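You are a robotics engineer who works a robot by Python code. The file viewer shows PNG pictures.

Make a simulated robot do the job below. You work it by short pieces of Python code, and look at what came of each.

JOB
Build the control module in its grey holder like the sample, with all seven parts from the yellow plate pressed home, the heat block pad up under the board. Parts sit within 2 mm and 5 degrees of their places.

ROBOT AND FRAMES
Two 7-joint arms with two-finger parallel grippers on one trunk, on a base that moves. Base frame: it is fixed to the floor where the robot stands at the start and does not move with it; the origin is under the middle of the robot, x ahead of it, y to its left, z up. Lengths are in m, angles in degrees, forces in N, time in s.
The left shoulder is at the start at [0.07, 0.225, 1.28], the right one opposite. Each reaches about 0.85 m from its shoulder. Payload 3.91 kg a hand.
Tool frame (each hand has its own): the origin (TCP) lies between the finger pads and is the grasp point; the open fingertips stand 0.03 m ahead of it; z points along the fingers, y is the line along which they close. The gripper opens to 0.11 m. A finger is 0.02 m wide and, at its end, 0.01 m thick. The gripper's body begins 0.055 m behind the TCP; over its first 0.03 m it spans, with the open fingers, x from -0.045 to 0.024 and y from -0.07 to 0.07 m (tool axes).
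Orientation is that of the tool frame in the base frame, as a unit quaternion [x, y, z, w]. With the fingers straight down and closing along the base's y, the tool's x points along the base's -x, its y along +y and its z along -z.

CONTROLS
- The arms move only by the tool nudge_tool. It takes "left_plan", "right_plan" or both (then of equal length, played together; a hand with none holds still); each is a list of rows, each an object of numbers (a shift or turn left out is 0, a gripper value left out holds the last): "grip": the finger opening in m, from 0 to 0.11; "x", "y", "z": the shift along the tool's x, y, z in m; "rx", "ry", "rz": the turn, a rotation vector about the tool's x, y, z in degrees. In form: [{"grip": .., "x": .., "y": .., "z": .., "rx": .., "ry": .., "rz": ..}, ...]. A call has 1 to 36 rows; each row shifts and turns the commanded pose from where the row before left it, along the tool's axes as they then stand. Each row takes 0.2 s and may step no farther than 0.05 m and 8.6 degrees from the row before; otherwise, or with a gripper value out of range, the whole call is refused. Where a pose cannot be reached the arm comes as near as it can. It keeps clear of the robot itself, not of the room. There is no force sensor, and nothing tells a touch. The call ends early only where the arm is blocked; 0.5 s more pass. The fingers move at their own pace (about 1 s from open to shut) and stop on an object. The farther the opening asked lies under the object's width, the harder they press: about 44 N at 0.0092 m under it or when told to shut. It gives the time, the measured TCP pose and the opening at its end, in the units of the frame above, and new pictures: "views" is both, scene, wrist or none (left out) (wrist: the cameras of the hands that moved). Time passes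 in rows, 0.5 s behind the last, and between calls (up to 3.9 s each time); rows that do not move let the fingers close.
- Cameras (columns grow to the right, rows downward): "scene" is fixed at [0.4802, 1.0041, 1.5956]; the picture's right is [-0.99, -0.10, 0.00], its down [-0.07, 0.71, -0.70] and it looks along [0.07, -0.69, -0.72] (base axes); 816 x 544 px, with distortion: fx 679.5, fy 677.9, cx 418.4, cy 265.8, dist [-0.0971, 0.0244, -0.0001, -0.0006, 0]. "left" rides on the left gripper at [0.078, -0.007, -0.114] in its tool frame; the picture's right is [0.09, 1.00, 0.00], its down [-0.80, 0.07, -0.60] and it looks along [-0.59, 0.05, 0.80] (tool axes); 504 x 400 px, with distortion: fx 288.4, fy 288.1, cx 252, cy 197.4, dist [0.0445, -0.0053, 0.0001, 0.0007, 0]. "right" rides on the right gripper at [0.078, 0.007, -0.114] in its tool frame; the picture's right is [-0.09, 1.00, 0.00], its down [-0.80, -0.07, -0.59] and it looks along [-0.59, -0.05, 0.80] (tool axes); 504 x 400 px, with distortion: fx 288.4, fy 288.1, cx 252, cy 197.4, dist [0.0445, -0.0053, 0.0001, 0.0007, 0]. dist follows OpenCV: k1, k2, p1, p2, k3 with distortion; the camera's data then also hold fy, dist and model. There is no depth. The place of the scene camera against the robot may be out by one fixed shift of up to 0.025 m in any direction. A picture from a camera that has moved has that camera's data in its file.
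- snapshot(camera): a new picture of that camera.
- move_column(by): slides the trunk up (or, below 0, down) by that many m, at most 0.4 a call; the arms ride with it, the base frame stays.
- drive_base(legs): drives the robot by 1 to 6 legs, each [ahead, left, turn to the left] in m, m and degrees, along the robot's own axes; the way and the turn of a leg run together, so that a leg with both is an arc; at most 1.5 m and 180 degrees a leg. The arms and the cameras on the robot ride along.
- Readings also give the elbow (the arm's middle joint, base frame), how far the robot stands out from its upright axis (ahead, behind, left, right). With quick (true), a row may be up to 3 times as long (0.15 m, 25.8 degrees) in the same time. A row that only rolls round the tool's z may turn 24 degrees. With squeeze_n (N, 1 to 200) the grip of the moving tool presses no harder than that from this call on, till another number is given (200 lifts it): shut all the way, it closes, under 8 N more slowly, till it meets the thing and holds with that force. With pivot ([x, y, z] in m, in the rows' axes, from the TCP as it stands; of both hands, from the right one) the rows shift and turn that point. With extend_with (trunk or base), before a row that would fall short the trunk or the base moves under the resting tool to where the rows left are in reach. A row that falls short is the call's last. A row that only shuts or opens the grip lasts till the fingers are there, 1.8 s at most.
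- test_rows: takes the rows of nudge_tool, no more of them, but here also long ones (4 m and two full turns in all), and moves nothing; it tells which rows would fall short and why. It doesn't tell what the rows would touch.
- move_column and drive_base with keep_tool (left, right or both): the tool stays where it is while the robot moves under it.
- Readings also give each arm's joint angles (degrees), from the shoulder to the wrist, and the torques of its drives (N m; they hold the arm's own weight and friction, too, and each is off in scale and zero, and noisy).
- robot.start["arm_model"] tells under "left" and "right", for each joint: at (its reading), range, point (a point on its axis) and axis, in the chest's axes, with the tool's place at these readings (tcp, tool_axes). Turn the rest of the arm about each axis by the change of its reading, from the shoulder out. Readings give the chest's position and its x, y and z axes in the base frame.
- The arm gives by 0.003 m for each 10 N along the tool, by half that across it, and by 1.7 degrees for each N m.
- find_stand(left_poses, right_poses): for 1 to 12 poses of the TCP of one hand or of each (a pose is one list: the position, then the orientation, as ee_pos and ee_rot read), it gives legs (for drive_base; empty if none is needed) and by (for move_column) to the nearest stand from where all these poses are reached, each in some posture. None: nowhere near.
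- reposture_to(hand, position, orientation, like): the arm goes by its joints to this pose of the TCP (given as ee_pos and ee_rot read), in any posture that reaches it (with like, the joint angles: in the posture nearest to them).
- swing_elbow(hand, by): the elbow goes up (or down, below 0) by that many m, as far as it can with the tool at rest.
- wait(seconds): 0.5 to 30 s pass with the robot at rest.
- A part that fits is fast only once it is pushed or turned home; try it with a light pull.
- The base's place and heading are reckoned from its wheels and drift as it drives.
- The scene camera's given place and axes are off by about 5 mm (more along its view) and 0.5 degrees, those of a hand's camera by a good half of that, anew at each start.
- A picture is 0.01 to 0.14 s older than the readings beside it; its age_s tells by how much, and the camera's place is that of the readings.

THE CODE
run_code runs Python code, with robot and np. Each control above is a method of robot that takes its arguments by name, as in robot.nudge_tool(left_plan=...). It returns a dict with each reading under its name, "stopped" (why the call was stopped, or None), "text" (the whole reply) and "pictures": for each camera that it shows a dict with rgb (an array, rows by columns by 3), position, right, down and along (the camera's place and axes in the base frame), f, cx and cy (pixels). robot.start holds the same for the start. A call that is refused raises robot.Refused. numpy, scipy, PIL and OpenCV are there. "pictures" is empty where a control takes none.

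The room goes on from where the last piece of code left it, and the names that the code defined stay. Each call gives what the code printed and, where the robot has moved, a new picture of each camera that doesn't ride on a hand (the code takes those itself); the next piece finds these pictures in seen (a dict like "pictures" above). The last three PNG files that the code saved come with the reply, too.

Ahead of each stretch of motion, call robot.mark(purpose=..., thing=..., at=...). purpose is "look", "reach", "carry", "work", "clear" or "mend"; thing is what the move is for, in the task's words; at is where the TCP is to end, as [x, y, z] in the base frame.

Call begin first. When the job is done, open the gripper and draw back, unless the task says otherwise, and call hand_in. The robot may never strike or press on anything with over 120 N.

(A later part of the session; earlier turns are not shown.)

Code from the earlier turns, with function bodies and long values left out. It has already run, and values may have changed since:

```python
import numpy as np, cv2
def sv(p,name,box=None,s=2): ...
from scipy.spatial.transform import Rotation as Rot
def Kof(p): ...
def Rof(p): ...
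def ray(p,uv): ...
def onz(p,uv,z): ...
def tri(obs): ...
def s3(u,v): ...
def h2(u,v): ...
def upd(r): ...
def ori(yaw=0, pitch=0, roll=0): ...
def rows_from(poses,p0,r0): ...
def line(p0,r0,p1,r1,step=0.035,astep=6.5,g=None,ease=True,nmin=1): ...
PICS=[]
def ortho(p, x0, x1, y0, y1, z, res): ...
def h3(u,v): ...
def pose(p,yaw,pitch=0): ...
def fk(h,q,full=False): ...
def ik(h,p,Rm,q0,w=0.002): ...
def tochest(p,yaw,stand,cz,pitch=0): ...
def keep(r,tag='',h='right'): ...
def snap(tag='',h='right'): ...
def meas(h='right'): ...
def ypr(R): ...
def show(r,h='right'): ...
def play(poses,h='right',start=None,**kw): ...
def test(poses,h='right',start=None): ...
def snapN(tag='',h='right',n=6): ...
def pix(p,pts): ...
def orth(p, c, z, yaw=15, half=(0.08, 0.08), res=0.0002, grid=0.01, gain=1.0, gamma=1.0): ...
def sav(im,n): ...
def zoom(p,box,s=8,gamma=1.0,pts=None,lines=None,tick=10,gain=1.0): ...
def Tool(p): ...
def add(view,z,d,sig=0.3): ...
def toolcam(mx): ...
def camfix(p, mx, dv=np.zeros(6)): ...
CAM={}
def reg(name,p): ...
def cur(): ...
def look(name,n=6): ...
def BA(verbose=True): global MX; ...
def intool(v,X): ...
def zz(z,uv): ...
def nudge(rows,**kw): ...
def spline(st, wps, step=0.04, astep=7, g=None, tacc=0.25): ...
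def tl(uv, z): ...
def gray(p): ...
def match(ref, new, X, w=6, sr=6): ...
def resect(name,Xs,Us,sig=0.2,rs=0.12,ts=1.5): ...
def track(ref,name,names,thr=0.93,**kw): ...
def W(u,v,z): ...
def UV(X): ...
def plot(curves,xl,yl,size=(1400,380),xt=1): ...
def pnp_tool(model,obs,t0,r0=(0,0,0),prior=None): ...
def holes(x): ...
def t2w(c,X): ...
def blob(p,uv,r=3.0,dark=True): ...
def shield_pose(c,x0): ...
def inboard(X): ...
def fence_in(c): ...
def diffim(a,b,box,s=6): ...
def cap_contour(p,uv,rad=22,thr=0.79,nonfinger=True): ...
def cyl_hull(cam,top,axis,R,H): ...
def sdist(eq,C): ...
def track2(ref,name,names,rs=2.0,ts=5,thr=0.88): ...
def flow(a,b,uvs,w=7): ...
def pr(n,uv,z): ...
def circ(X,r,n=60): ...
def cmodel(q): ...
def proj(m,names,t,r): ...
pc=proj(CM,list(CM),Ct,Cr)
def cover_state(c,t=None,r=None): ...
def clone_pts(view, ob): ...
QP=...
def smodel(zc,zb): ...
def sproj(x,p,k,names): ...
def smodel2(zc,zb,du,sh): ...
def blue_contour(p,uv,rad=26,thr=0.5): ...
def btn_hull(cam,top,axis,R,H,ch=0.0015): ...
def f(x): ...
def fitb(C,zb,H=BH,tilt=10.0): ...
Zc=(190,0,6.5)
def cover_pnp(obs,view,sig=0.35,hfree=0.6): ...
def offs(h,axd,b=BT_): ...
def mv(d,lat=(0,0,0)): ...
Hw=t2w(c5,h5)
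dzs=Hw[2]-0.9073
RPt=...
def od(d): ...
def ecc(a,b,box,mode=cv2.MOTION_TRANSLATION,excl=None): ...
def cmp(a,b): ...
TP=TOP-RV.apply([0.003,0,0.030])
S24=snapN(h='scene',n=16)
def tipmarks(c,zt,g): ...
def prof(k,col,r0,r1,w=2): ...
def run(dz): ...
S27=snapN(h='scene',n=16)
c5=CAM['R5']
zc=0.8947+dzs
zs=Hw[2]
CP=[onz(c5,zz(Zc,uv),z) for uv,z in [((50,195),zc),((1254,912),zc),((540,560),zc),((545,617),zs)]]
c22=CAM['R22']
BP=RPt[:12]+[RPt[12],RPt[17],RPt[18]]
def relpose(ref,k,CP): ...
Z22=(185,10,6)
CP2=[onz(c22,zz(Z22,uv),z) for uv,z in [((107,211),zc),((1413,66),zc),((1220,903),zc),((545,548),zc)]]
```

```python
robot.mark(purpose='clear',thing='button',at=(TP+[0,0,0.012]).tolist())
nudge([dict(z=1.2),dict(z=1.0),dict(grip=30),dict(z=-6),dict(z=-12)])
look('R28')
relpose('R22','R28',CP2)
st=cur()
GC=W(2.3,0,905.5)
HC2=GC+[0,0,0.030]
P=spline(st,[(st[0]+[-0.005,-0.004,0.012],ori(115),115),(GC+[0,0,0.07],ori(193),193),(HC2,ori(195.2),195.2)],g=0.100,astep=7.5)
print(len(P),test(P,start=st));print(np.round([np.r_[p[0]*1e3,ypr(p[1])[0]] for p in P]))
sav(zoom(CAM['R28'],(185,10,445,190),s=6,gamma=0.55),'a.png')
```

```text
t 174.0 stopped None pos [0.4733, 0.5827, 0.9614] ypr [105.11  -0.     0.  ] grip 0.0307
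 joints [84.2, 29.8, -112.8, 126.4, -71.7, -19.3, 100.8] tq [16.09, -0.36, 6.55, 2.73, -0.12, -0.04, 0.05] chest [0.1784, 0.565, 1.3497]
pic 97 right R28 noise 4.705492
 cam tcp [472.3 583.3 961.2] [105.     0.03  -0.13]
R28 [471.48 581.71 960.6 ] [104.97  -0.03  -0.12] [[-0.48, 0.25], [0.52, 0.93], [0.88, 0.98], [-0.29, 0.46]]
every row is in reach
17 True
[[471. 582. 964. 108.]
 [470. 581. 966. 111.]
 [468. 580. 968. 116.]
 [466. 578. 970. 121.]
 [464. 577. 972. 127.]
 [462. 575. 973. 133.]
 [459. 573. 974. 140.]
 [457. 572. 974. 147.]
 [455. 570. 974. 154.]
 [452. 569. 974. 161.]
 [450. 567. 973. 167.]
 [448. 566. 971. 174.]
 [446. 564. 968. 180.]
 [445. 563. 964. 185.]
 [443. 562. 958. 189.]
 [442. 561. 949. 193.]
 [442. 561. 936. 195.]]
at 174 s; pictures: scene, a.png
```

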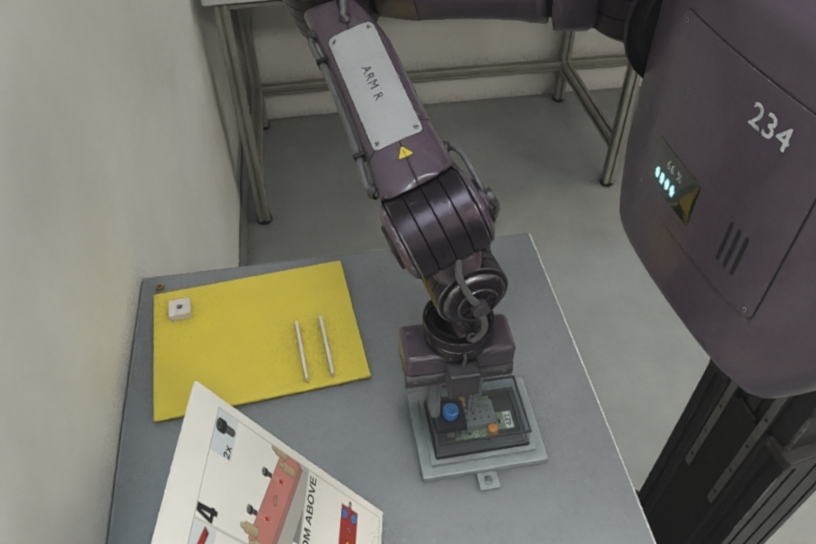

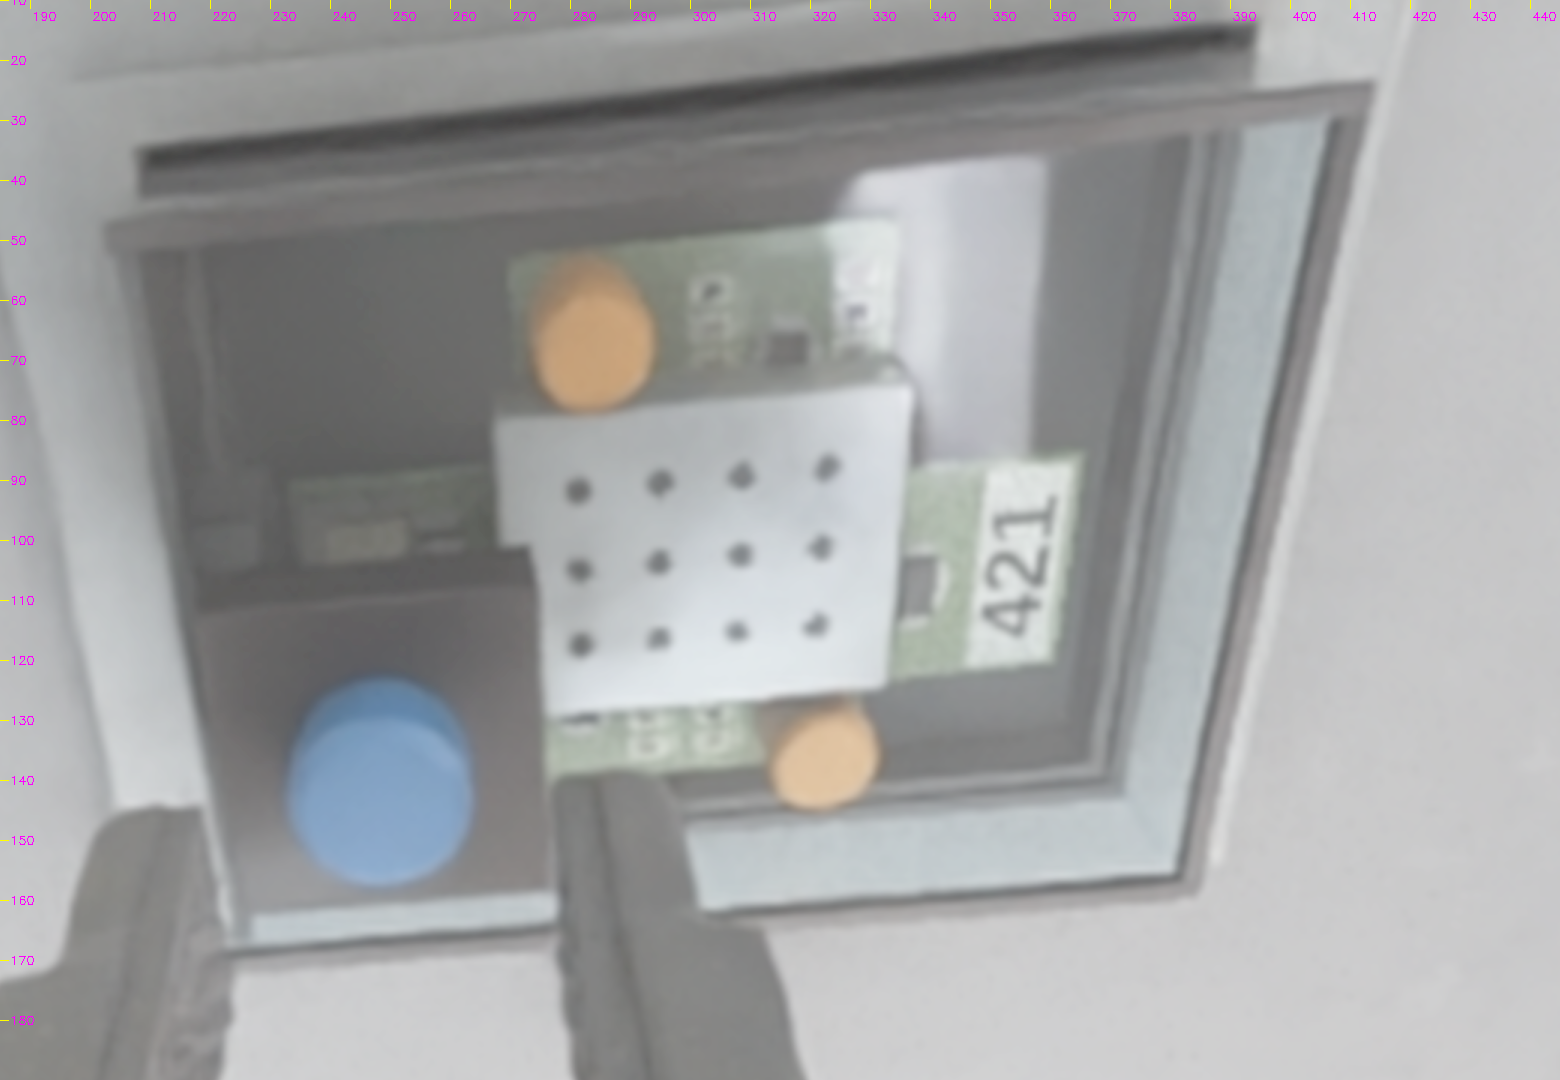

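```python
robot.mark(purpose='mend',thing='cover (take it by its sides to press it home again)',at=GC.tolist())
play(P,start=st)
look('T1')
c=track('Q11','T1',QP,thr=0.8,sr=8)
print(np.round(UV(c['ttcp']),2))
sav(zoom(c,(130,0,380,240),s=5,gamma=0.6),'a.png')
```

```text
t 177.9 stopped None pos [0.4411, 0.5615, 0.935] ypr [194.95  -0.03  -0.23] grip 0.0999
 joints [87.9, 25.6, -125.0, 129.6, -61.7, -23.8, 15.0] tq [15.8, 0.31, 5.8, 4.4, -0.17, -0.05, 0.09] chest [0.1781, 0.5661, 1.3476]
pic 98 right T1 noise 1.6706148
 cam tcp [441.5 561.6 935.6] [195.02  -0.    -0.19]
 unmatched [(array([0.5146, 0.5325, 0.8665]), 0)]
 T1 tcp [441.58 560.19 935.41] [195.03   0.03  -0.16] n 16 rms 0.33
[  1.84  -0.87 935.41]
at 178 s; pictures: scene, a.png
```

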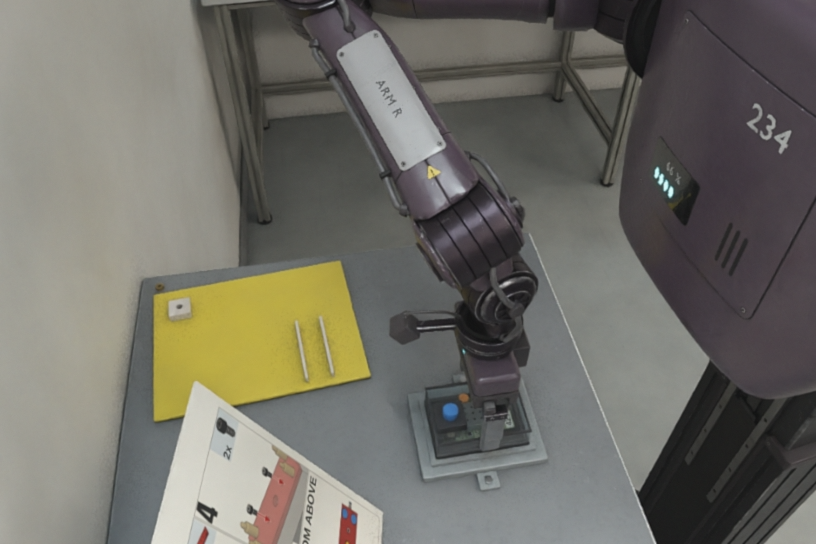

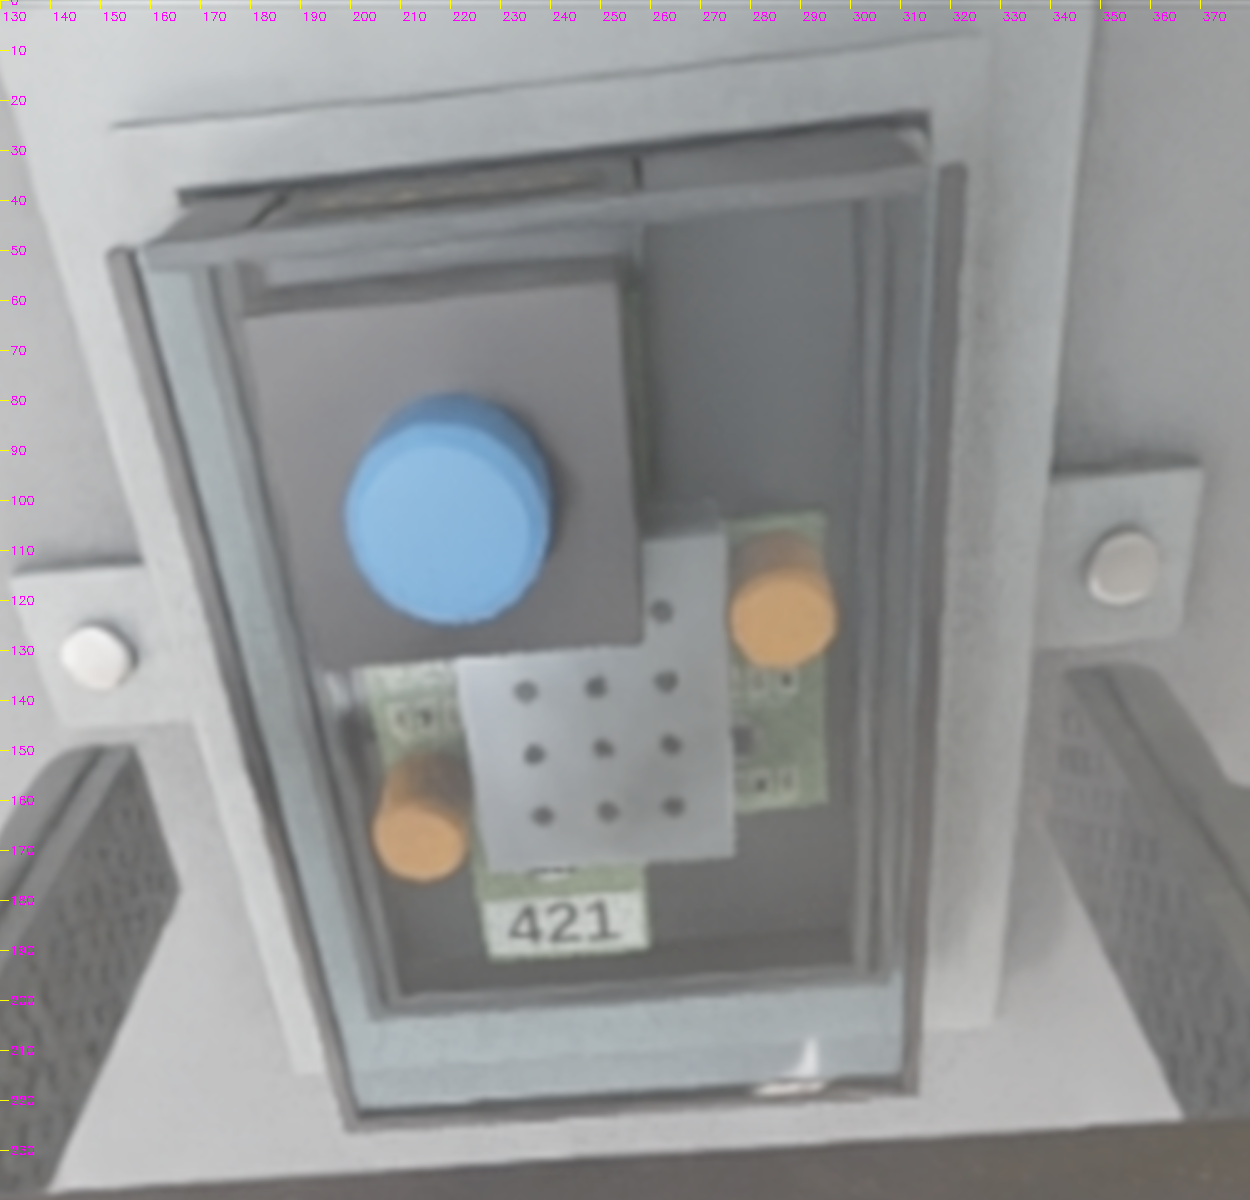

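```python
nudge([dict(x=0.3,y=-0.6,z=7,rz=-0.15),dict(z=11),dict(z=8),dict(z=3.5,grip=92)])
look('T2')
c=track('Q10','T2',QP,thr=0.8,sr=8)
print(np.round(UV(c['ttcp']),2))
REG={'shield':(228,158,278,197),'label':(222,200,265,222),'cov_tnL':(128,56,150,76),'cov_tnR':(326,38,348,58),'sock_sfR':(250,146,270,166),'sock_snL':(160,72,180,92),'boltL':(124,138,150,164),'boltR':(356,120,382,146)}
cmp('Q10','T2')
```

```text
t 179.1 stopped None pos [0.4431, 0.561, 0.9066] ypr [195.63  -0.21   0.14] grip 0.0926
 joints [84.0, 24.3, -127.3, 124.8, -58.7, -26.6, 10.8] tq [15.83, 0.02, 5.66, 5.02, -0.14, -0.11, 0.09] chest [0.178, 0.5663, 1.3477]
pic 99 right T2 noise 5.6500225
 cam tcp [442.6 561.6 905.6] [195.57  -0.19   0.21]
 T2 tcp [442.63 561.74 906.27] [195.61  -0.1    0.13] n 17 rms 0.32
[  3.25   0.35 906.27]
      shield (array([0.7 , 0.67], dtype=float32), 0.924)
       label (array([0.05, 0.13], dtype=float32), 0.996)
     cov_tnL (array([1.36, 1.4 ], dtype=float32), 0.995)
     cov_tnR (array([0.89, 2.55], dtype=float32), 0.982)
    sock_sfR (array([0.62, 0.9 ], dtype=float32), 0.948)
    sock_snL (array([1.41, 1.56], dtype=float32), 0.97)
       boltL (array([-0.26,  1.86], dtype=float32), 0.565)
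       boltR (array([-0.14,  0.43], dtype=float32), 0.895)
at 179 s; pictures: scene
```

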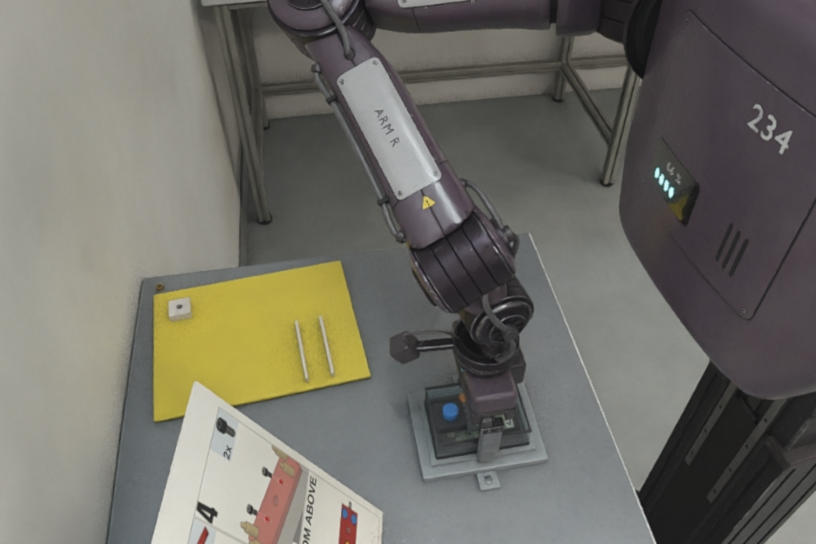

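```python
nudge([dict(y=0.3,rz=0.3,z=0.5),dict(grip=68)],squeeze_n=38)
look('T3')
c=track('Q10','T3',QP,thr=0.8,sr=8);print(np.round(UV(c['ttcp']),2));cmp('Q10','T3')
robot.mark(purpose='mend',thing='cover (lift clear)',at=(GC+[0,0,0.024]).tolist())
nudge([dict(z=-2),dict(z=-4),dict(z=-9),dict(z=-9)])
look('T4')
c=track('Q10','T4',QP,thr=0.8,sr=8);print(np.round(UV(c['ttcp']),2));cmp('T3','T4')
sav(zoom(c,(120,0,380,240),s=5,gamma=0.6,pts=list(pc)),'a.png')
```

```text
t 180.4 stopped None pos [0.4429, 0.5609, 0.9063] ypr [195.06  -0.13  -0.1 ] grip 0.079
 joints [83.9, 24.7, -127.3, 124.9, -58.4, -26.7, 10.8] tq [15.69, 0.34, 5.59, 4.53, 0.03, -0.05, 0.04] chest [0.1779, 0.5663, 1.3477]
pic 100 right T3 noise 2.1572824
 cam tcp [441.5 562.  904.5] [195.04  -0.09  -0.12]
 unmatched [(array([0.5146, 0.5325, 0.8665]), 0)]
 T3 tcp [441.92 561.35 906.76] [195.1   -0.16  -0.23] n 16 rms 0.19
[  2.47   0.16 906.76]
      shield (array([ 0.6 , -0.22], dtype=float32), 0.936)
       label (array([ 0.59, -0.68], dtype=float32), 0.993)
     cov_tnL (array([-0.12,  1.51], dtype=float32), 0.987)
     cov_tnR (array([-0.26,  1.01], dtype=float32), 0.99)
    sock_sfR (array([ 0.22, -0.13], dtype=float32), 0.932)
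    sock_snL (array([0.37, 1.26], dtype=float32), 0.953)
       boltL (array([ 1.65, -0.28], dtype=float32), 0.979)
       boltR (array([-0.24, -0.41], dtype=float32), 0.986)
t 181.5 stopped None pos [0.4408, 0.5626, 0.9306] ypr [195.06  -0.13  -0.1 ] grip 0.079
 joints [86.7, 25.4, -124.9, 128.6, -61.7, -24.5, 14.3] tq [15.65, 0.21, 5.88, 4.4, -0.13, -0.04, 0.08] chest [0.1779, 0.5663, 1.3477]
pic 101 right T4 noise 1.6246948
 cam tcp [441.5 562.3 929.6] [194.9  -0.1  -0.1]
 unmatched [(array([0.4561, 0.5552, 0.8874]), 0.79), (array([0.4475, 0.5529, 0.8874]), 0.68), (array([0.4394, 0.5509, 0.8874]), 0.77), (array([0.435 , 0.5672, 0.8874]), 0), (array([0.5146, 0.5325, 0.8665]), 0)]
 T4 tcp [441.   562.27 930.38] [195.11  -0.24  -0.11] n 12 rms 0.29
[  1.82   1.29 930.38]
      shield (array([ 1.92, -8.83], dtype=float32), 0.318)
       label (array([-3.66,  5.38], dtype=float32), 0.666)
     cov_tnL (array([ 0.15, -0.03], dtype=float32), 0.952)
     cov_tnR (array([-0.66, -0.23], dtype=float32), 0.941)
    sock_sfR (array([-0.26, -0.64], dtype=float32), 0.506)
    sock_snL (array([-1.52,  2.4 ], dtype=float32), 0.474)
       boltL None
       boltR None
at 181 s; pictures: scene, a.png
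```

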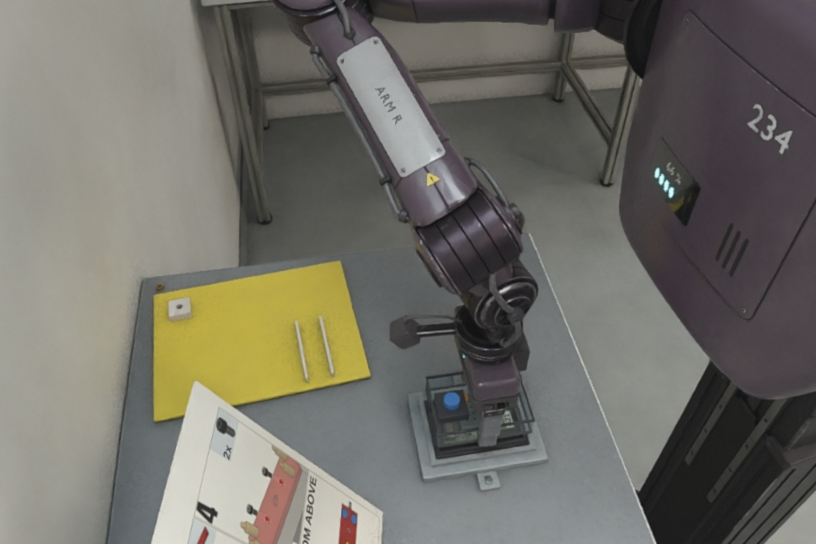

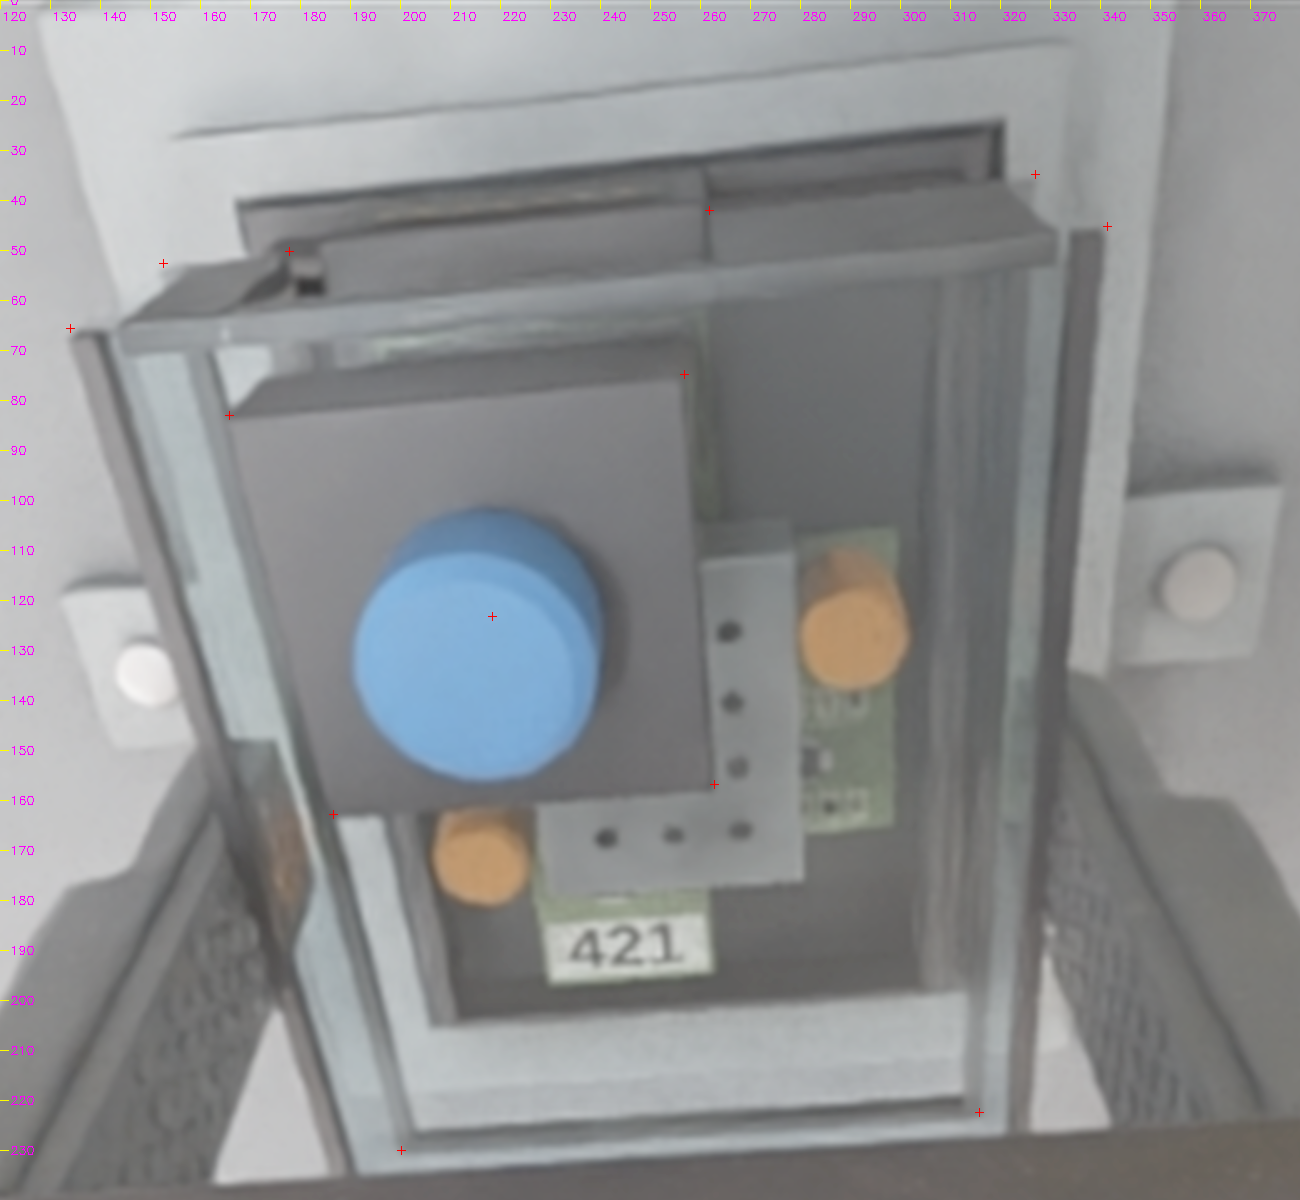

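```python
t3=CAM['T3']
import io,contextlib
QB=QP[:11]
with contextlib.redirect_stdout(io.StringIO()): t3=track('Q10','T3',QB,thr=0.8,sr=8)
print('T3',np.round(UV(t3['ttcp']),2),np.round(ypr(t3['tR']),2))
QB2=QB+[onz(t3,(294,147),0.8885),onz(t3,(210,195),0.8885),onz(t3,(302,122),0.8772),onz(t3,(302,186),0.8772),onz(t3,(282,199),0.8874)]
c=track('T3','T4',QB2,thr=0.85,sr=6);print('T4',np.round(UV(c['ttcp']),2))
```

```text
T3 [  2.57   0.26 906.15] [195.02  -0.01  -0.12]
 unmatched [(array([0.4475, 0.5529, 0.8874]), 0.68), (array([0.4394, 0.5509, 0.8874]), 0.71), (array([0.435 , 0.5672, 0.8874]), 0), (array([0.4584, 0.5417, 0.8885]), 0)]
 T4 tcp [441.21 562.21 930.42] [195.04  -0.2   -0.1 ] n 12 rms 0.30
T4 [  2.     1.17 930.42]
at 181 s; pictures: none, as the robot has not moved
```

```python
robot.mark(purpose='mend',thing='cover (set it on the housing again)',at=GC.tolist())
nudge([dict(y=0.4,z=4),dict(z=6),dict(z=4),dict(z=2)])
look('T5')
c=track('T3','T5',QB2,thr=0.85,sr=6);print('T5',np.round(UV(c['ttcp']),2))
```

```text
t 182.5 stopped None pos [0.4424, 0.5619, 0.9154] ypr [195.06  -0.13  -0.1 ] grip 0.079
 joints [84.6, 25.0, -126.2, 126.2, -59.9, -26.1, 12.1] tq [15.19, -0.15, 5.51, 4.79, 0.06, -0.17, 0.06] chest [0.178, 0.5664, 1.3477]
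pic 102 right T5 noise 1.3722279
 cam tcp [442.1 561.5 914.2] [195.05  -0.11  -0.08]
 unmatched [(array([0.4475, 0.5529, 0.8874]), 0.74), (array([0.4214, 0.5804, 0.8885]), 0.82)]
 T5 tcp [441.73 561.85 915.48] [195.1   -0.14  -0.08] n 14 rms 1.09
T5 [  2.41   0.69 915.48]
at 183 s; pictures: scene
```

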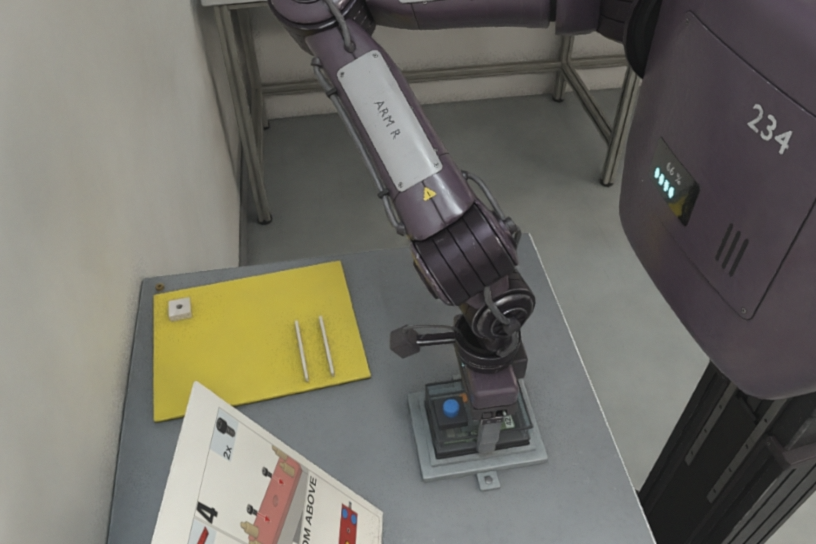

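```python
nudge([dict(y=0.45,z=2),dict(z=2.5),dict(z=2),dict(z=1.5)])
look('T6')
c=track('T3','T6',QB2,thr=0.9,sr=4);print('T6',np.round(UV(c['ttcp']),2))
cmp('T3','T6')
```

```text
t 183.6 stopped None pos [0.4418, 0.5604, 0.9074] ypr [195.06  -0.13  -0.1 ] grip 0.079
 joints [83.6, 25.0, -126.9, 125.1, -58.8, -26.9, 10.8] tq [14.97, -0.38, 5.57, 4.73, 0.03, -0.17, 0.09] chest [0.178, 0.5663, 1.3477]
pic 103 right T6 noise 4.392029
 cam tcp [441.8 562.  906.7] [195.    -0.05  -0.11]
 T6 tcp [442.01 561.41 907.17] [195.13  -0.02  -0.06] n 16 rms 0.24
T6 [  2.57   0.19 907.17]
      shield (array([-0.87, -0.68], dtype=float32), 0.98)
       label (array([-0.74, -0.72], dtype=float32), 0.995)
     cov_tnL (array([-0.01, -0.03], dtype=float32), 0.999)
     cov_tnR (array([-0.32, -0.09], dtype=float32), 0.988)
    sock_sfR (array([-0.71, -0.69], dtype=float32), 0.95)
    sock_snL (array([-0.2 ,  0.11], dtype=float32), 0.985)
       boltL (array([-0.78, -0.65], dtype=float32), 0.986)
       boltR (array([-0.49, -0.65], dtype=float32), 0.979)
at 184 s; pictures: scene
```

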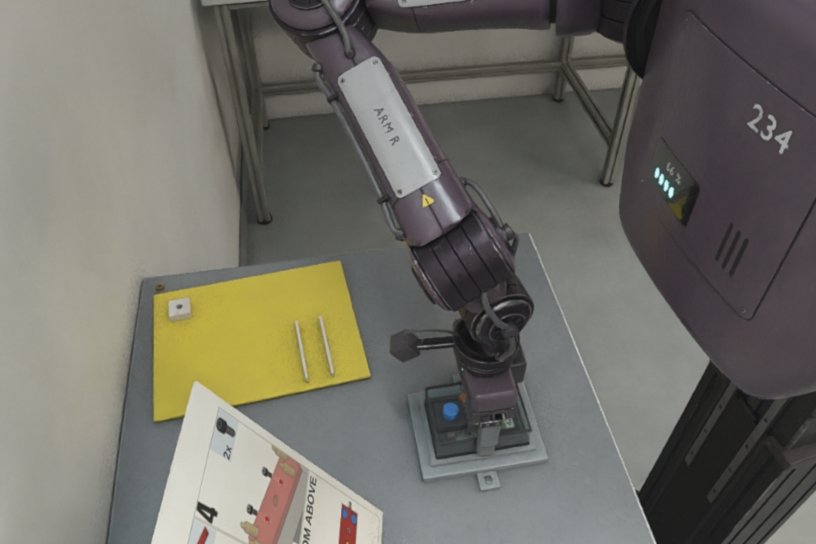

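```python
robot.mark(purpose='work',thing='cover (press home)',at=GC.tolist())
nudge([dict(z=2),dict(z=2.5),dict(z=2.5),dict(z=2),dict(z=1.5),dict(z=0)])
look('T7')
c=track('T3','T7',QB2,thr=0.9,sr=4);print('T7',np.round(UV(c['ttcp']),2))
print('first seating -> now');cmp('Q10','T7')
sav(zoom(c,(120,0,380,240),s=5,gamma=0.6),'a.png')
```

```text
t 184.9 stopped None pos [0.443, 0.5613, 0.9047] ypr [195.17  -0.37  -0.18] grip 0.079
 joints [83.2, 25.0, -127.0, 124.5, -58.5, -27.1, 10.2] tq [9.64, -0.27, 2.2, -0.06, 1.25, -0.06, 0.01] chest [0.177, 0.5645, 1.349]
pic 104 right T7 noise 2.4189305
 cam tcp [442.2 561.3 903.6] [195.    -0.25  -0.23]
 unmatched [(array([0.4584, 0.5417, 0.8885]), 0.89), (array([0.4214, 0.5804, 0.8885]), 0.9)]
 T7 tcp [441.89 561.3  904.78] [195.12  -0.23  -0.26] n 14 rms 0.16
T7 [  2.42   0.12 904.78]
first seating -> now
      shield (array([0.04, 1.08], dtype=float32), 0.955)
       label (array([0.14, 0.9 ], dtype=float32), 0.996)
     cov_tnL (array([-0.15,  1.54], dtype=float32), 0.995)
     cov_tnR (array([-0.2 ,  1.22], dtype=float32), 0.993)
    sock_sfR (array([-0.18,  1.07], dtype=float32), 0.986)
    sock_snL (array([0.08, 1.38], dtype=float32), 0.982)
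       boltL (array([0.22, 0.68], dtype=float32), 0.989)
       boltR (array([0.2 , 0.37], dtype=float32), 0.985)
at 185 s; pictures: scene, a.png
```

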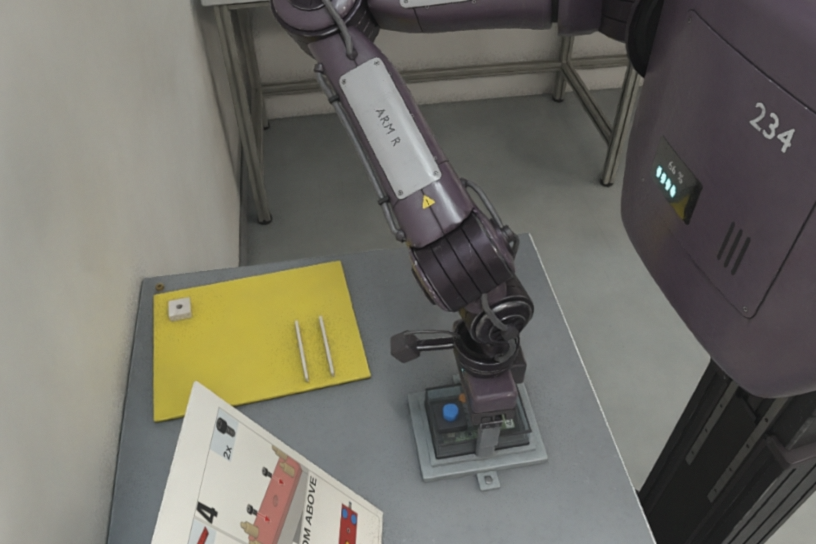

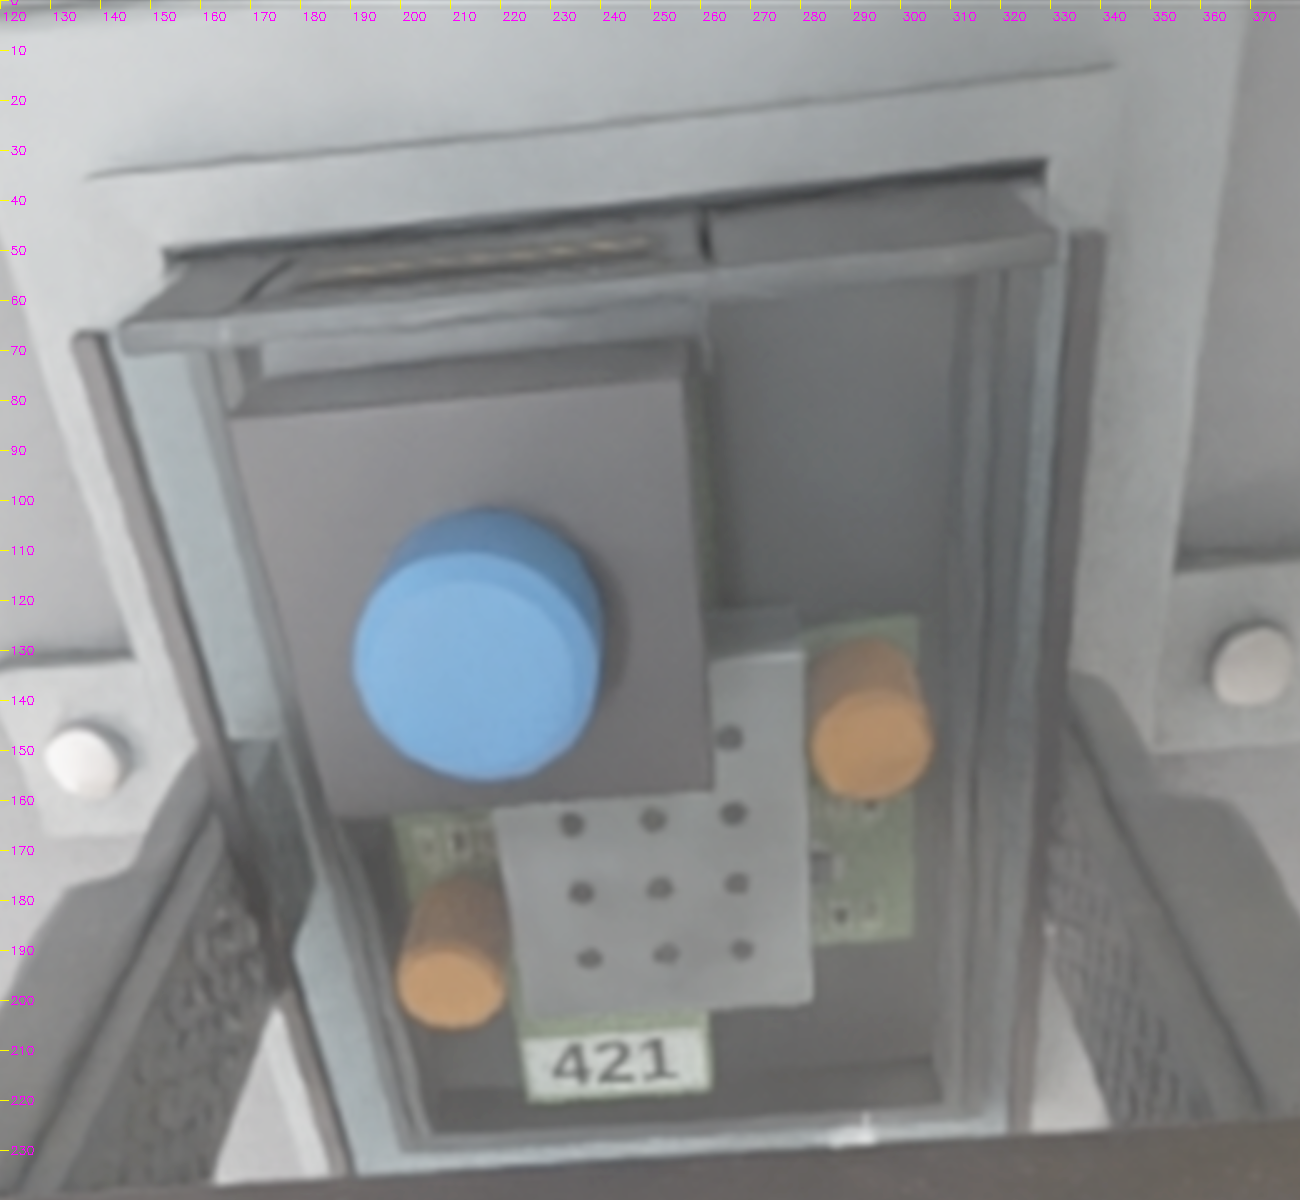

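```python
robot.mark(purpose='work',thing='cover (light pull)',at=(GC+[0,0,0.002]).tolist())
nudge([dict(z=-3.5),dict(z=-3),dict(z=-2),dict(z=-1.2),dict(z=-1.0),dict(z=0)])
look('T8')
cmp('T7','T8')
```

```text
t 186.2 stopped None pos [0.4428, 0.5617, 0.9056] ypr [194.95  -0.13  -0.1 ] grip 0.079
 joints [83.3, 25.0, -126.7, 125.0, -59.0, -27.0, 10.8] tq [16.16, -0.13, 6.14, 5.31, 0.08, -0.09, 0.05] chest [0.1786, 0.5653, 1.3484]
pic 105 right T8 noise 1.5120655
 cam tcp [441.9 560.1 904.1] [195.06  -0.13  -0.12]
      shield (array([-0.08, -0.01], dtype=float32), 0.994)
       label (array([-0.04, -0.04], dtype=float32), 0.999)
     cov_tnL (array([-0.01, -0.09], dtype=float32), 0.997)
     cov_tnR (array([-0.16,  0.01], dtype=float32), 0.994)
    sock_sfR (array([-0.16, -0.06], dtype=float32), 0.992)
    sock_snL (array([-0.05, -0.05], dtype=float32), 0.998)
       boltL (array([ 0.39, -1.16], dtype=float32), 0.99)
       boltR (array([-0.36, -1.41], dtype=float32), 0.983)
at 186 s; pictures: scene
```

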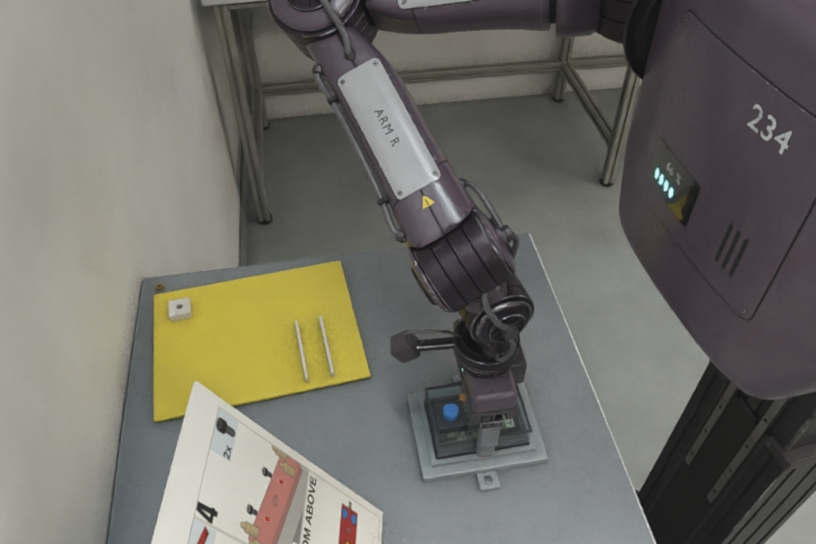

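```python
nudge([dict(z=-0.7),dict(z=-0.6),dict(z=0)])
look('T9')
REG['btn']=(186,98,244,160)
cmp('T7','T9')
```

```text
t 186.9 stopped None pos [0.4413, 0.5627, 0.9065] ypr [194.95  -0.13  -0.1 ] grip 0.079
 joints [83.4, 25.0, -126.6, 125.2, -59.2, -27.0, 11.0] tq [15.97, 0.15, 6.08, 4.94, 0.22, -0.14, 0.02] chest [0.1786, 0.5652, 1.3485]
pic 106 right T9 noise 2.7915893
 cam tcp [440.9 561.5 906.5] [195.07  -0.11  -0.09]
      shield (array([-0.04, -0.01], dtype=float32), 0.994)
       label (array([-0.05, -0.05], dtype=float32), 0.998)
     cov_tnL (array([ 0.09, -0.05], dtype=float32), 0.991)
     cov_tnR (array([-0.24, -0.13], dtype=float32), 0.982)
    sock_sfR (array([-0.15, -0.06], dtype=float32), 0.992)
    sock_snL (array([-0.02, -0.02], dtype=float32), 0.997)
       boltL (array([ 0.88, -2.96], dtype=float32), 0.985)
       boltR (array([-0.99, -2.93], dtype=float32), 0.979)
         btn (array([-0.04,  0.07], dtype=float32), 0.999)
at 187 s; pictures: scene
```

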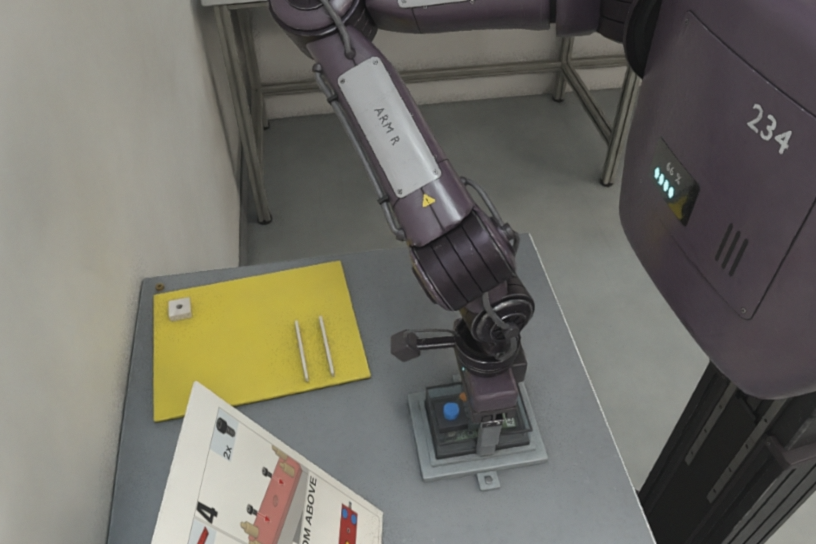

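```python
robot.mark(purpose='work',thing='module (set it back in its holder)',at=GC.tolist())
nudge([dict(z=1.6),dict(z=1.6),dict(z=1.5),dict(z=0)])
look('T10')
cmp('T7','T10')
```

```text
t 187.8 stopped None pos [0.4425, 0.5622, 0.9054] ypr [194.82  -0.14  -0.21] grip 0.079
 joints [83.4, 24.6, -127.6, 124.5, -57.9, -27.2, 10.4] tq [14.34, -0.23, 5.36, 4.15, 0.29, -0.05, 0.08] chest [0.1787, 0.5651, 1.3506]
pic 107 right T10 noise 1.947864
 cam tcp [441.1 562.1 904.8] [195.07  -0.28  -0.22]
      shield (array([-0.03,  0.02], dtype=float32), 0.996)
       label (array([-0.01, -0.08], dtype=float32), 0.998)
     cov_tnL (array([-0.02, -0.04], dtype=float32), 0.999)
     cov_tnR (array([-0.02,  0.06], dtype=float32), 0.998)
    sock_sfR (array([-0.15, -0.04], dtype=float32), 0.993)
    sock_snL (array([0.02, 0.01], dtype=float32), 0.997)
       boltL (array([ 0.02, -0.42], dtype=float32), 0.995)
       boltR (array([-0.18, -0.18], dtype=float32), 0.996)
         btn (array([-0.07,  0.01], dtype=float32), 1.0)
at 188 s; pictures: scene
```

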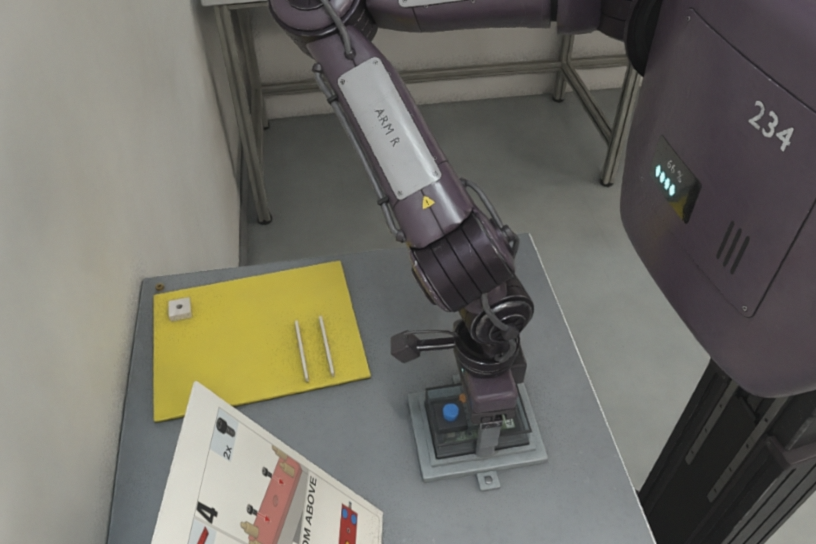

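```python
for i,p in enumerate(PICS[:36]):
    if p.get('h')=='right':
        print(i,p.get('tag'),np.round(p['tcp']*1e3,1),np.round(ypr(Rot.from_quat(p['q'])),1),p['grip'])
for k in ['H3','H4','H5','H6','H7','H8','H9','H10','E3','E4','E5']: print(k,np.round(UV(CAM[k]['ttcp']),1))
sav(np.vstack([np.hstack([zoom(CAM[k],(160,60,340,220),s=4,gamma=0.55,tick=20) for k in ks]) for ks in (['H5','H6'],['H7','H8'])]),'a.png')
sav(np.vstack([np.hstack([zoom(CAM[k],(160,60,340,220),s=4,gamma=0.55,tick=20) for k in ks]) for ks in (['H9','H10'],['E3','E5'])]),'b.png')
```

```text
3 after drive [ 460.7  677.  1206.2] [21.4 -0.2 -0.2] 0.11
6 holder 285 [443.9 553.7 967.5] [285.1   0.2  -0.1] 0.11
7 holder up [ 445.8  555.5 1036.3] [285.1   0.1  -0.2] 0.11
8 block 295 [725.6 498.5 966.4] [294.7  -0.1   0.1] 0.11
9 B2 [717.4 513.9 906.6] [302.6   0.1   0.2] 0.0375
10 B3 [718.7 512.6 888. ] [302.6   0.1   0.1] 0.0333
11 H3 [440.4 558.3 924.9] [285.   -0.3  -0. ] 0.0333
12 H4 [440.6 559.9 902.6] [285.   -0.2  -0.1] 0.0333
13 H5 [440.  560.  899.4] [285.   -0.3   0. ] 0.0333
14 H6 [439.8 560.  899.2] [285.1  -0.2   0.1] 0.0329
15 H7 [439.8 560.7 899.9] [285.   -0.2   0. ] 0.0329
16 H8 [440.2 560.3 899.8] [285.1  -0.1   0.2] 0.0329
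17 H9 [440.3 558.9 901.9] [285.1  -0.2   0. ] 0.0329
18 H10 [441.3 559.4 928.5] [285.1  -0.1   0.1] 0.042
19 D1 [686.4 397.  933.9] [104.5   0.3   0.4] 0.075
20 D2 [687.2 396.3 905.3] [102.7   7.3   1.1] 0.0661
21 D3 [688.1 397.5 890.1] [103.3   7.2   0.9] 0.058
22 E1 [438.7 561.8 926.5] [195.2   0.1   0.1] 0.058
23 E2 [439.3 559.2 913.6] [194.7   0.2   0.1] 0.058
24 E3 [440.5 559.9 906.5] [194.7   0.4   0.1] 0.058
25 E4 [441.6 558.9 911.5] [194.8   0.    0.1] 0.0629
26 E5 [440.2 561.4 907.3] [194.8  -0.1   0. ] 0.0523
27 F1 [799.4 540.1 908.7] [273.9   0.    0.2] 0.0425
28 F2 [802.2 540.2 894.5] [273.9  -0.1  -0.1] 0.0317
29 G1 [442.2 557.9 929. ] [195.3  -0.1  -0.2] 0.0319
30 G2 [442.2 559.9 923.1] [194.7   0.1  -0.1] 0.0319
31 G3 [443.6 561.  920.1] [194.7  -0.   -0.1] 0.0319
32 G4 [442.8 560.7 915.5] [194.8   0.1  -0.2] 0.0319
33 G5 [441.3 560.1 913. ] [194.8  -0.    0. ] 0.0319
34 G6 [441.4 560.  913.5] [194.8   0.2  -0.1] 0.0319
35 G7 [442.5 561.2 915.9] [194.8   0.2  -0.1] 0.0319
H3 [  0.3  -2.4 924.5]
H4 [ -0.   -0.5 902.6]
H5 [ -0.1  -0.3 899.1]
H6 [ -0.5  -0.2 898.9]
H7 [ -0.8  -0.7 900. ]
H8 [ -0.9   0.2 898.8]
H9 [ -1.3  -0.8 901.1]
H10 [ -0.2  -0.6 927.3]
E3 [  1.    0.1 907.2]
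E4 [  1.5  -1.6 911.4]
E5 [  0.7   0.5 907.3]
at 188 s; pictures: a.png, b.png
```

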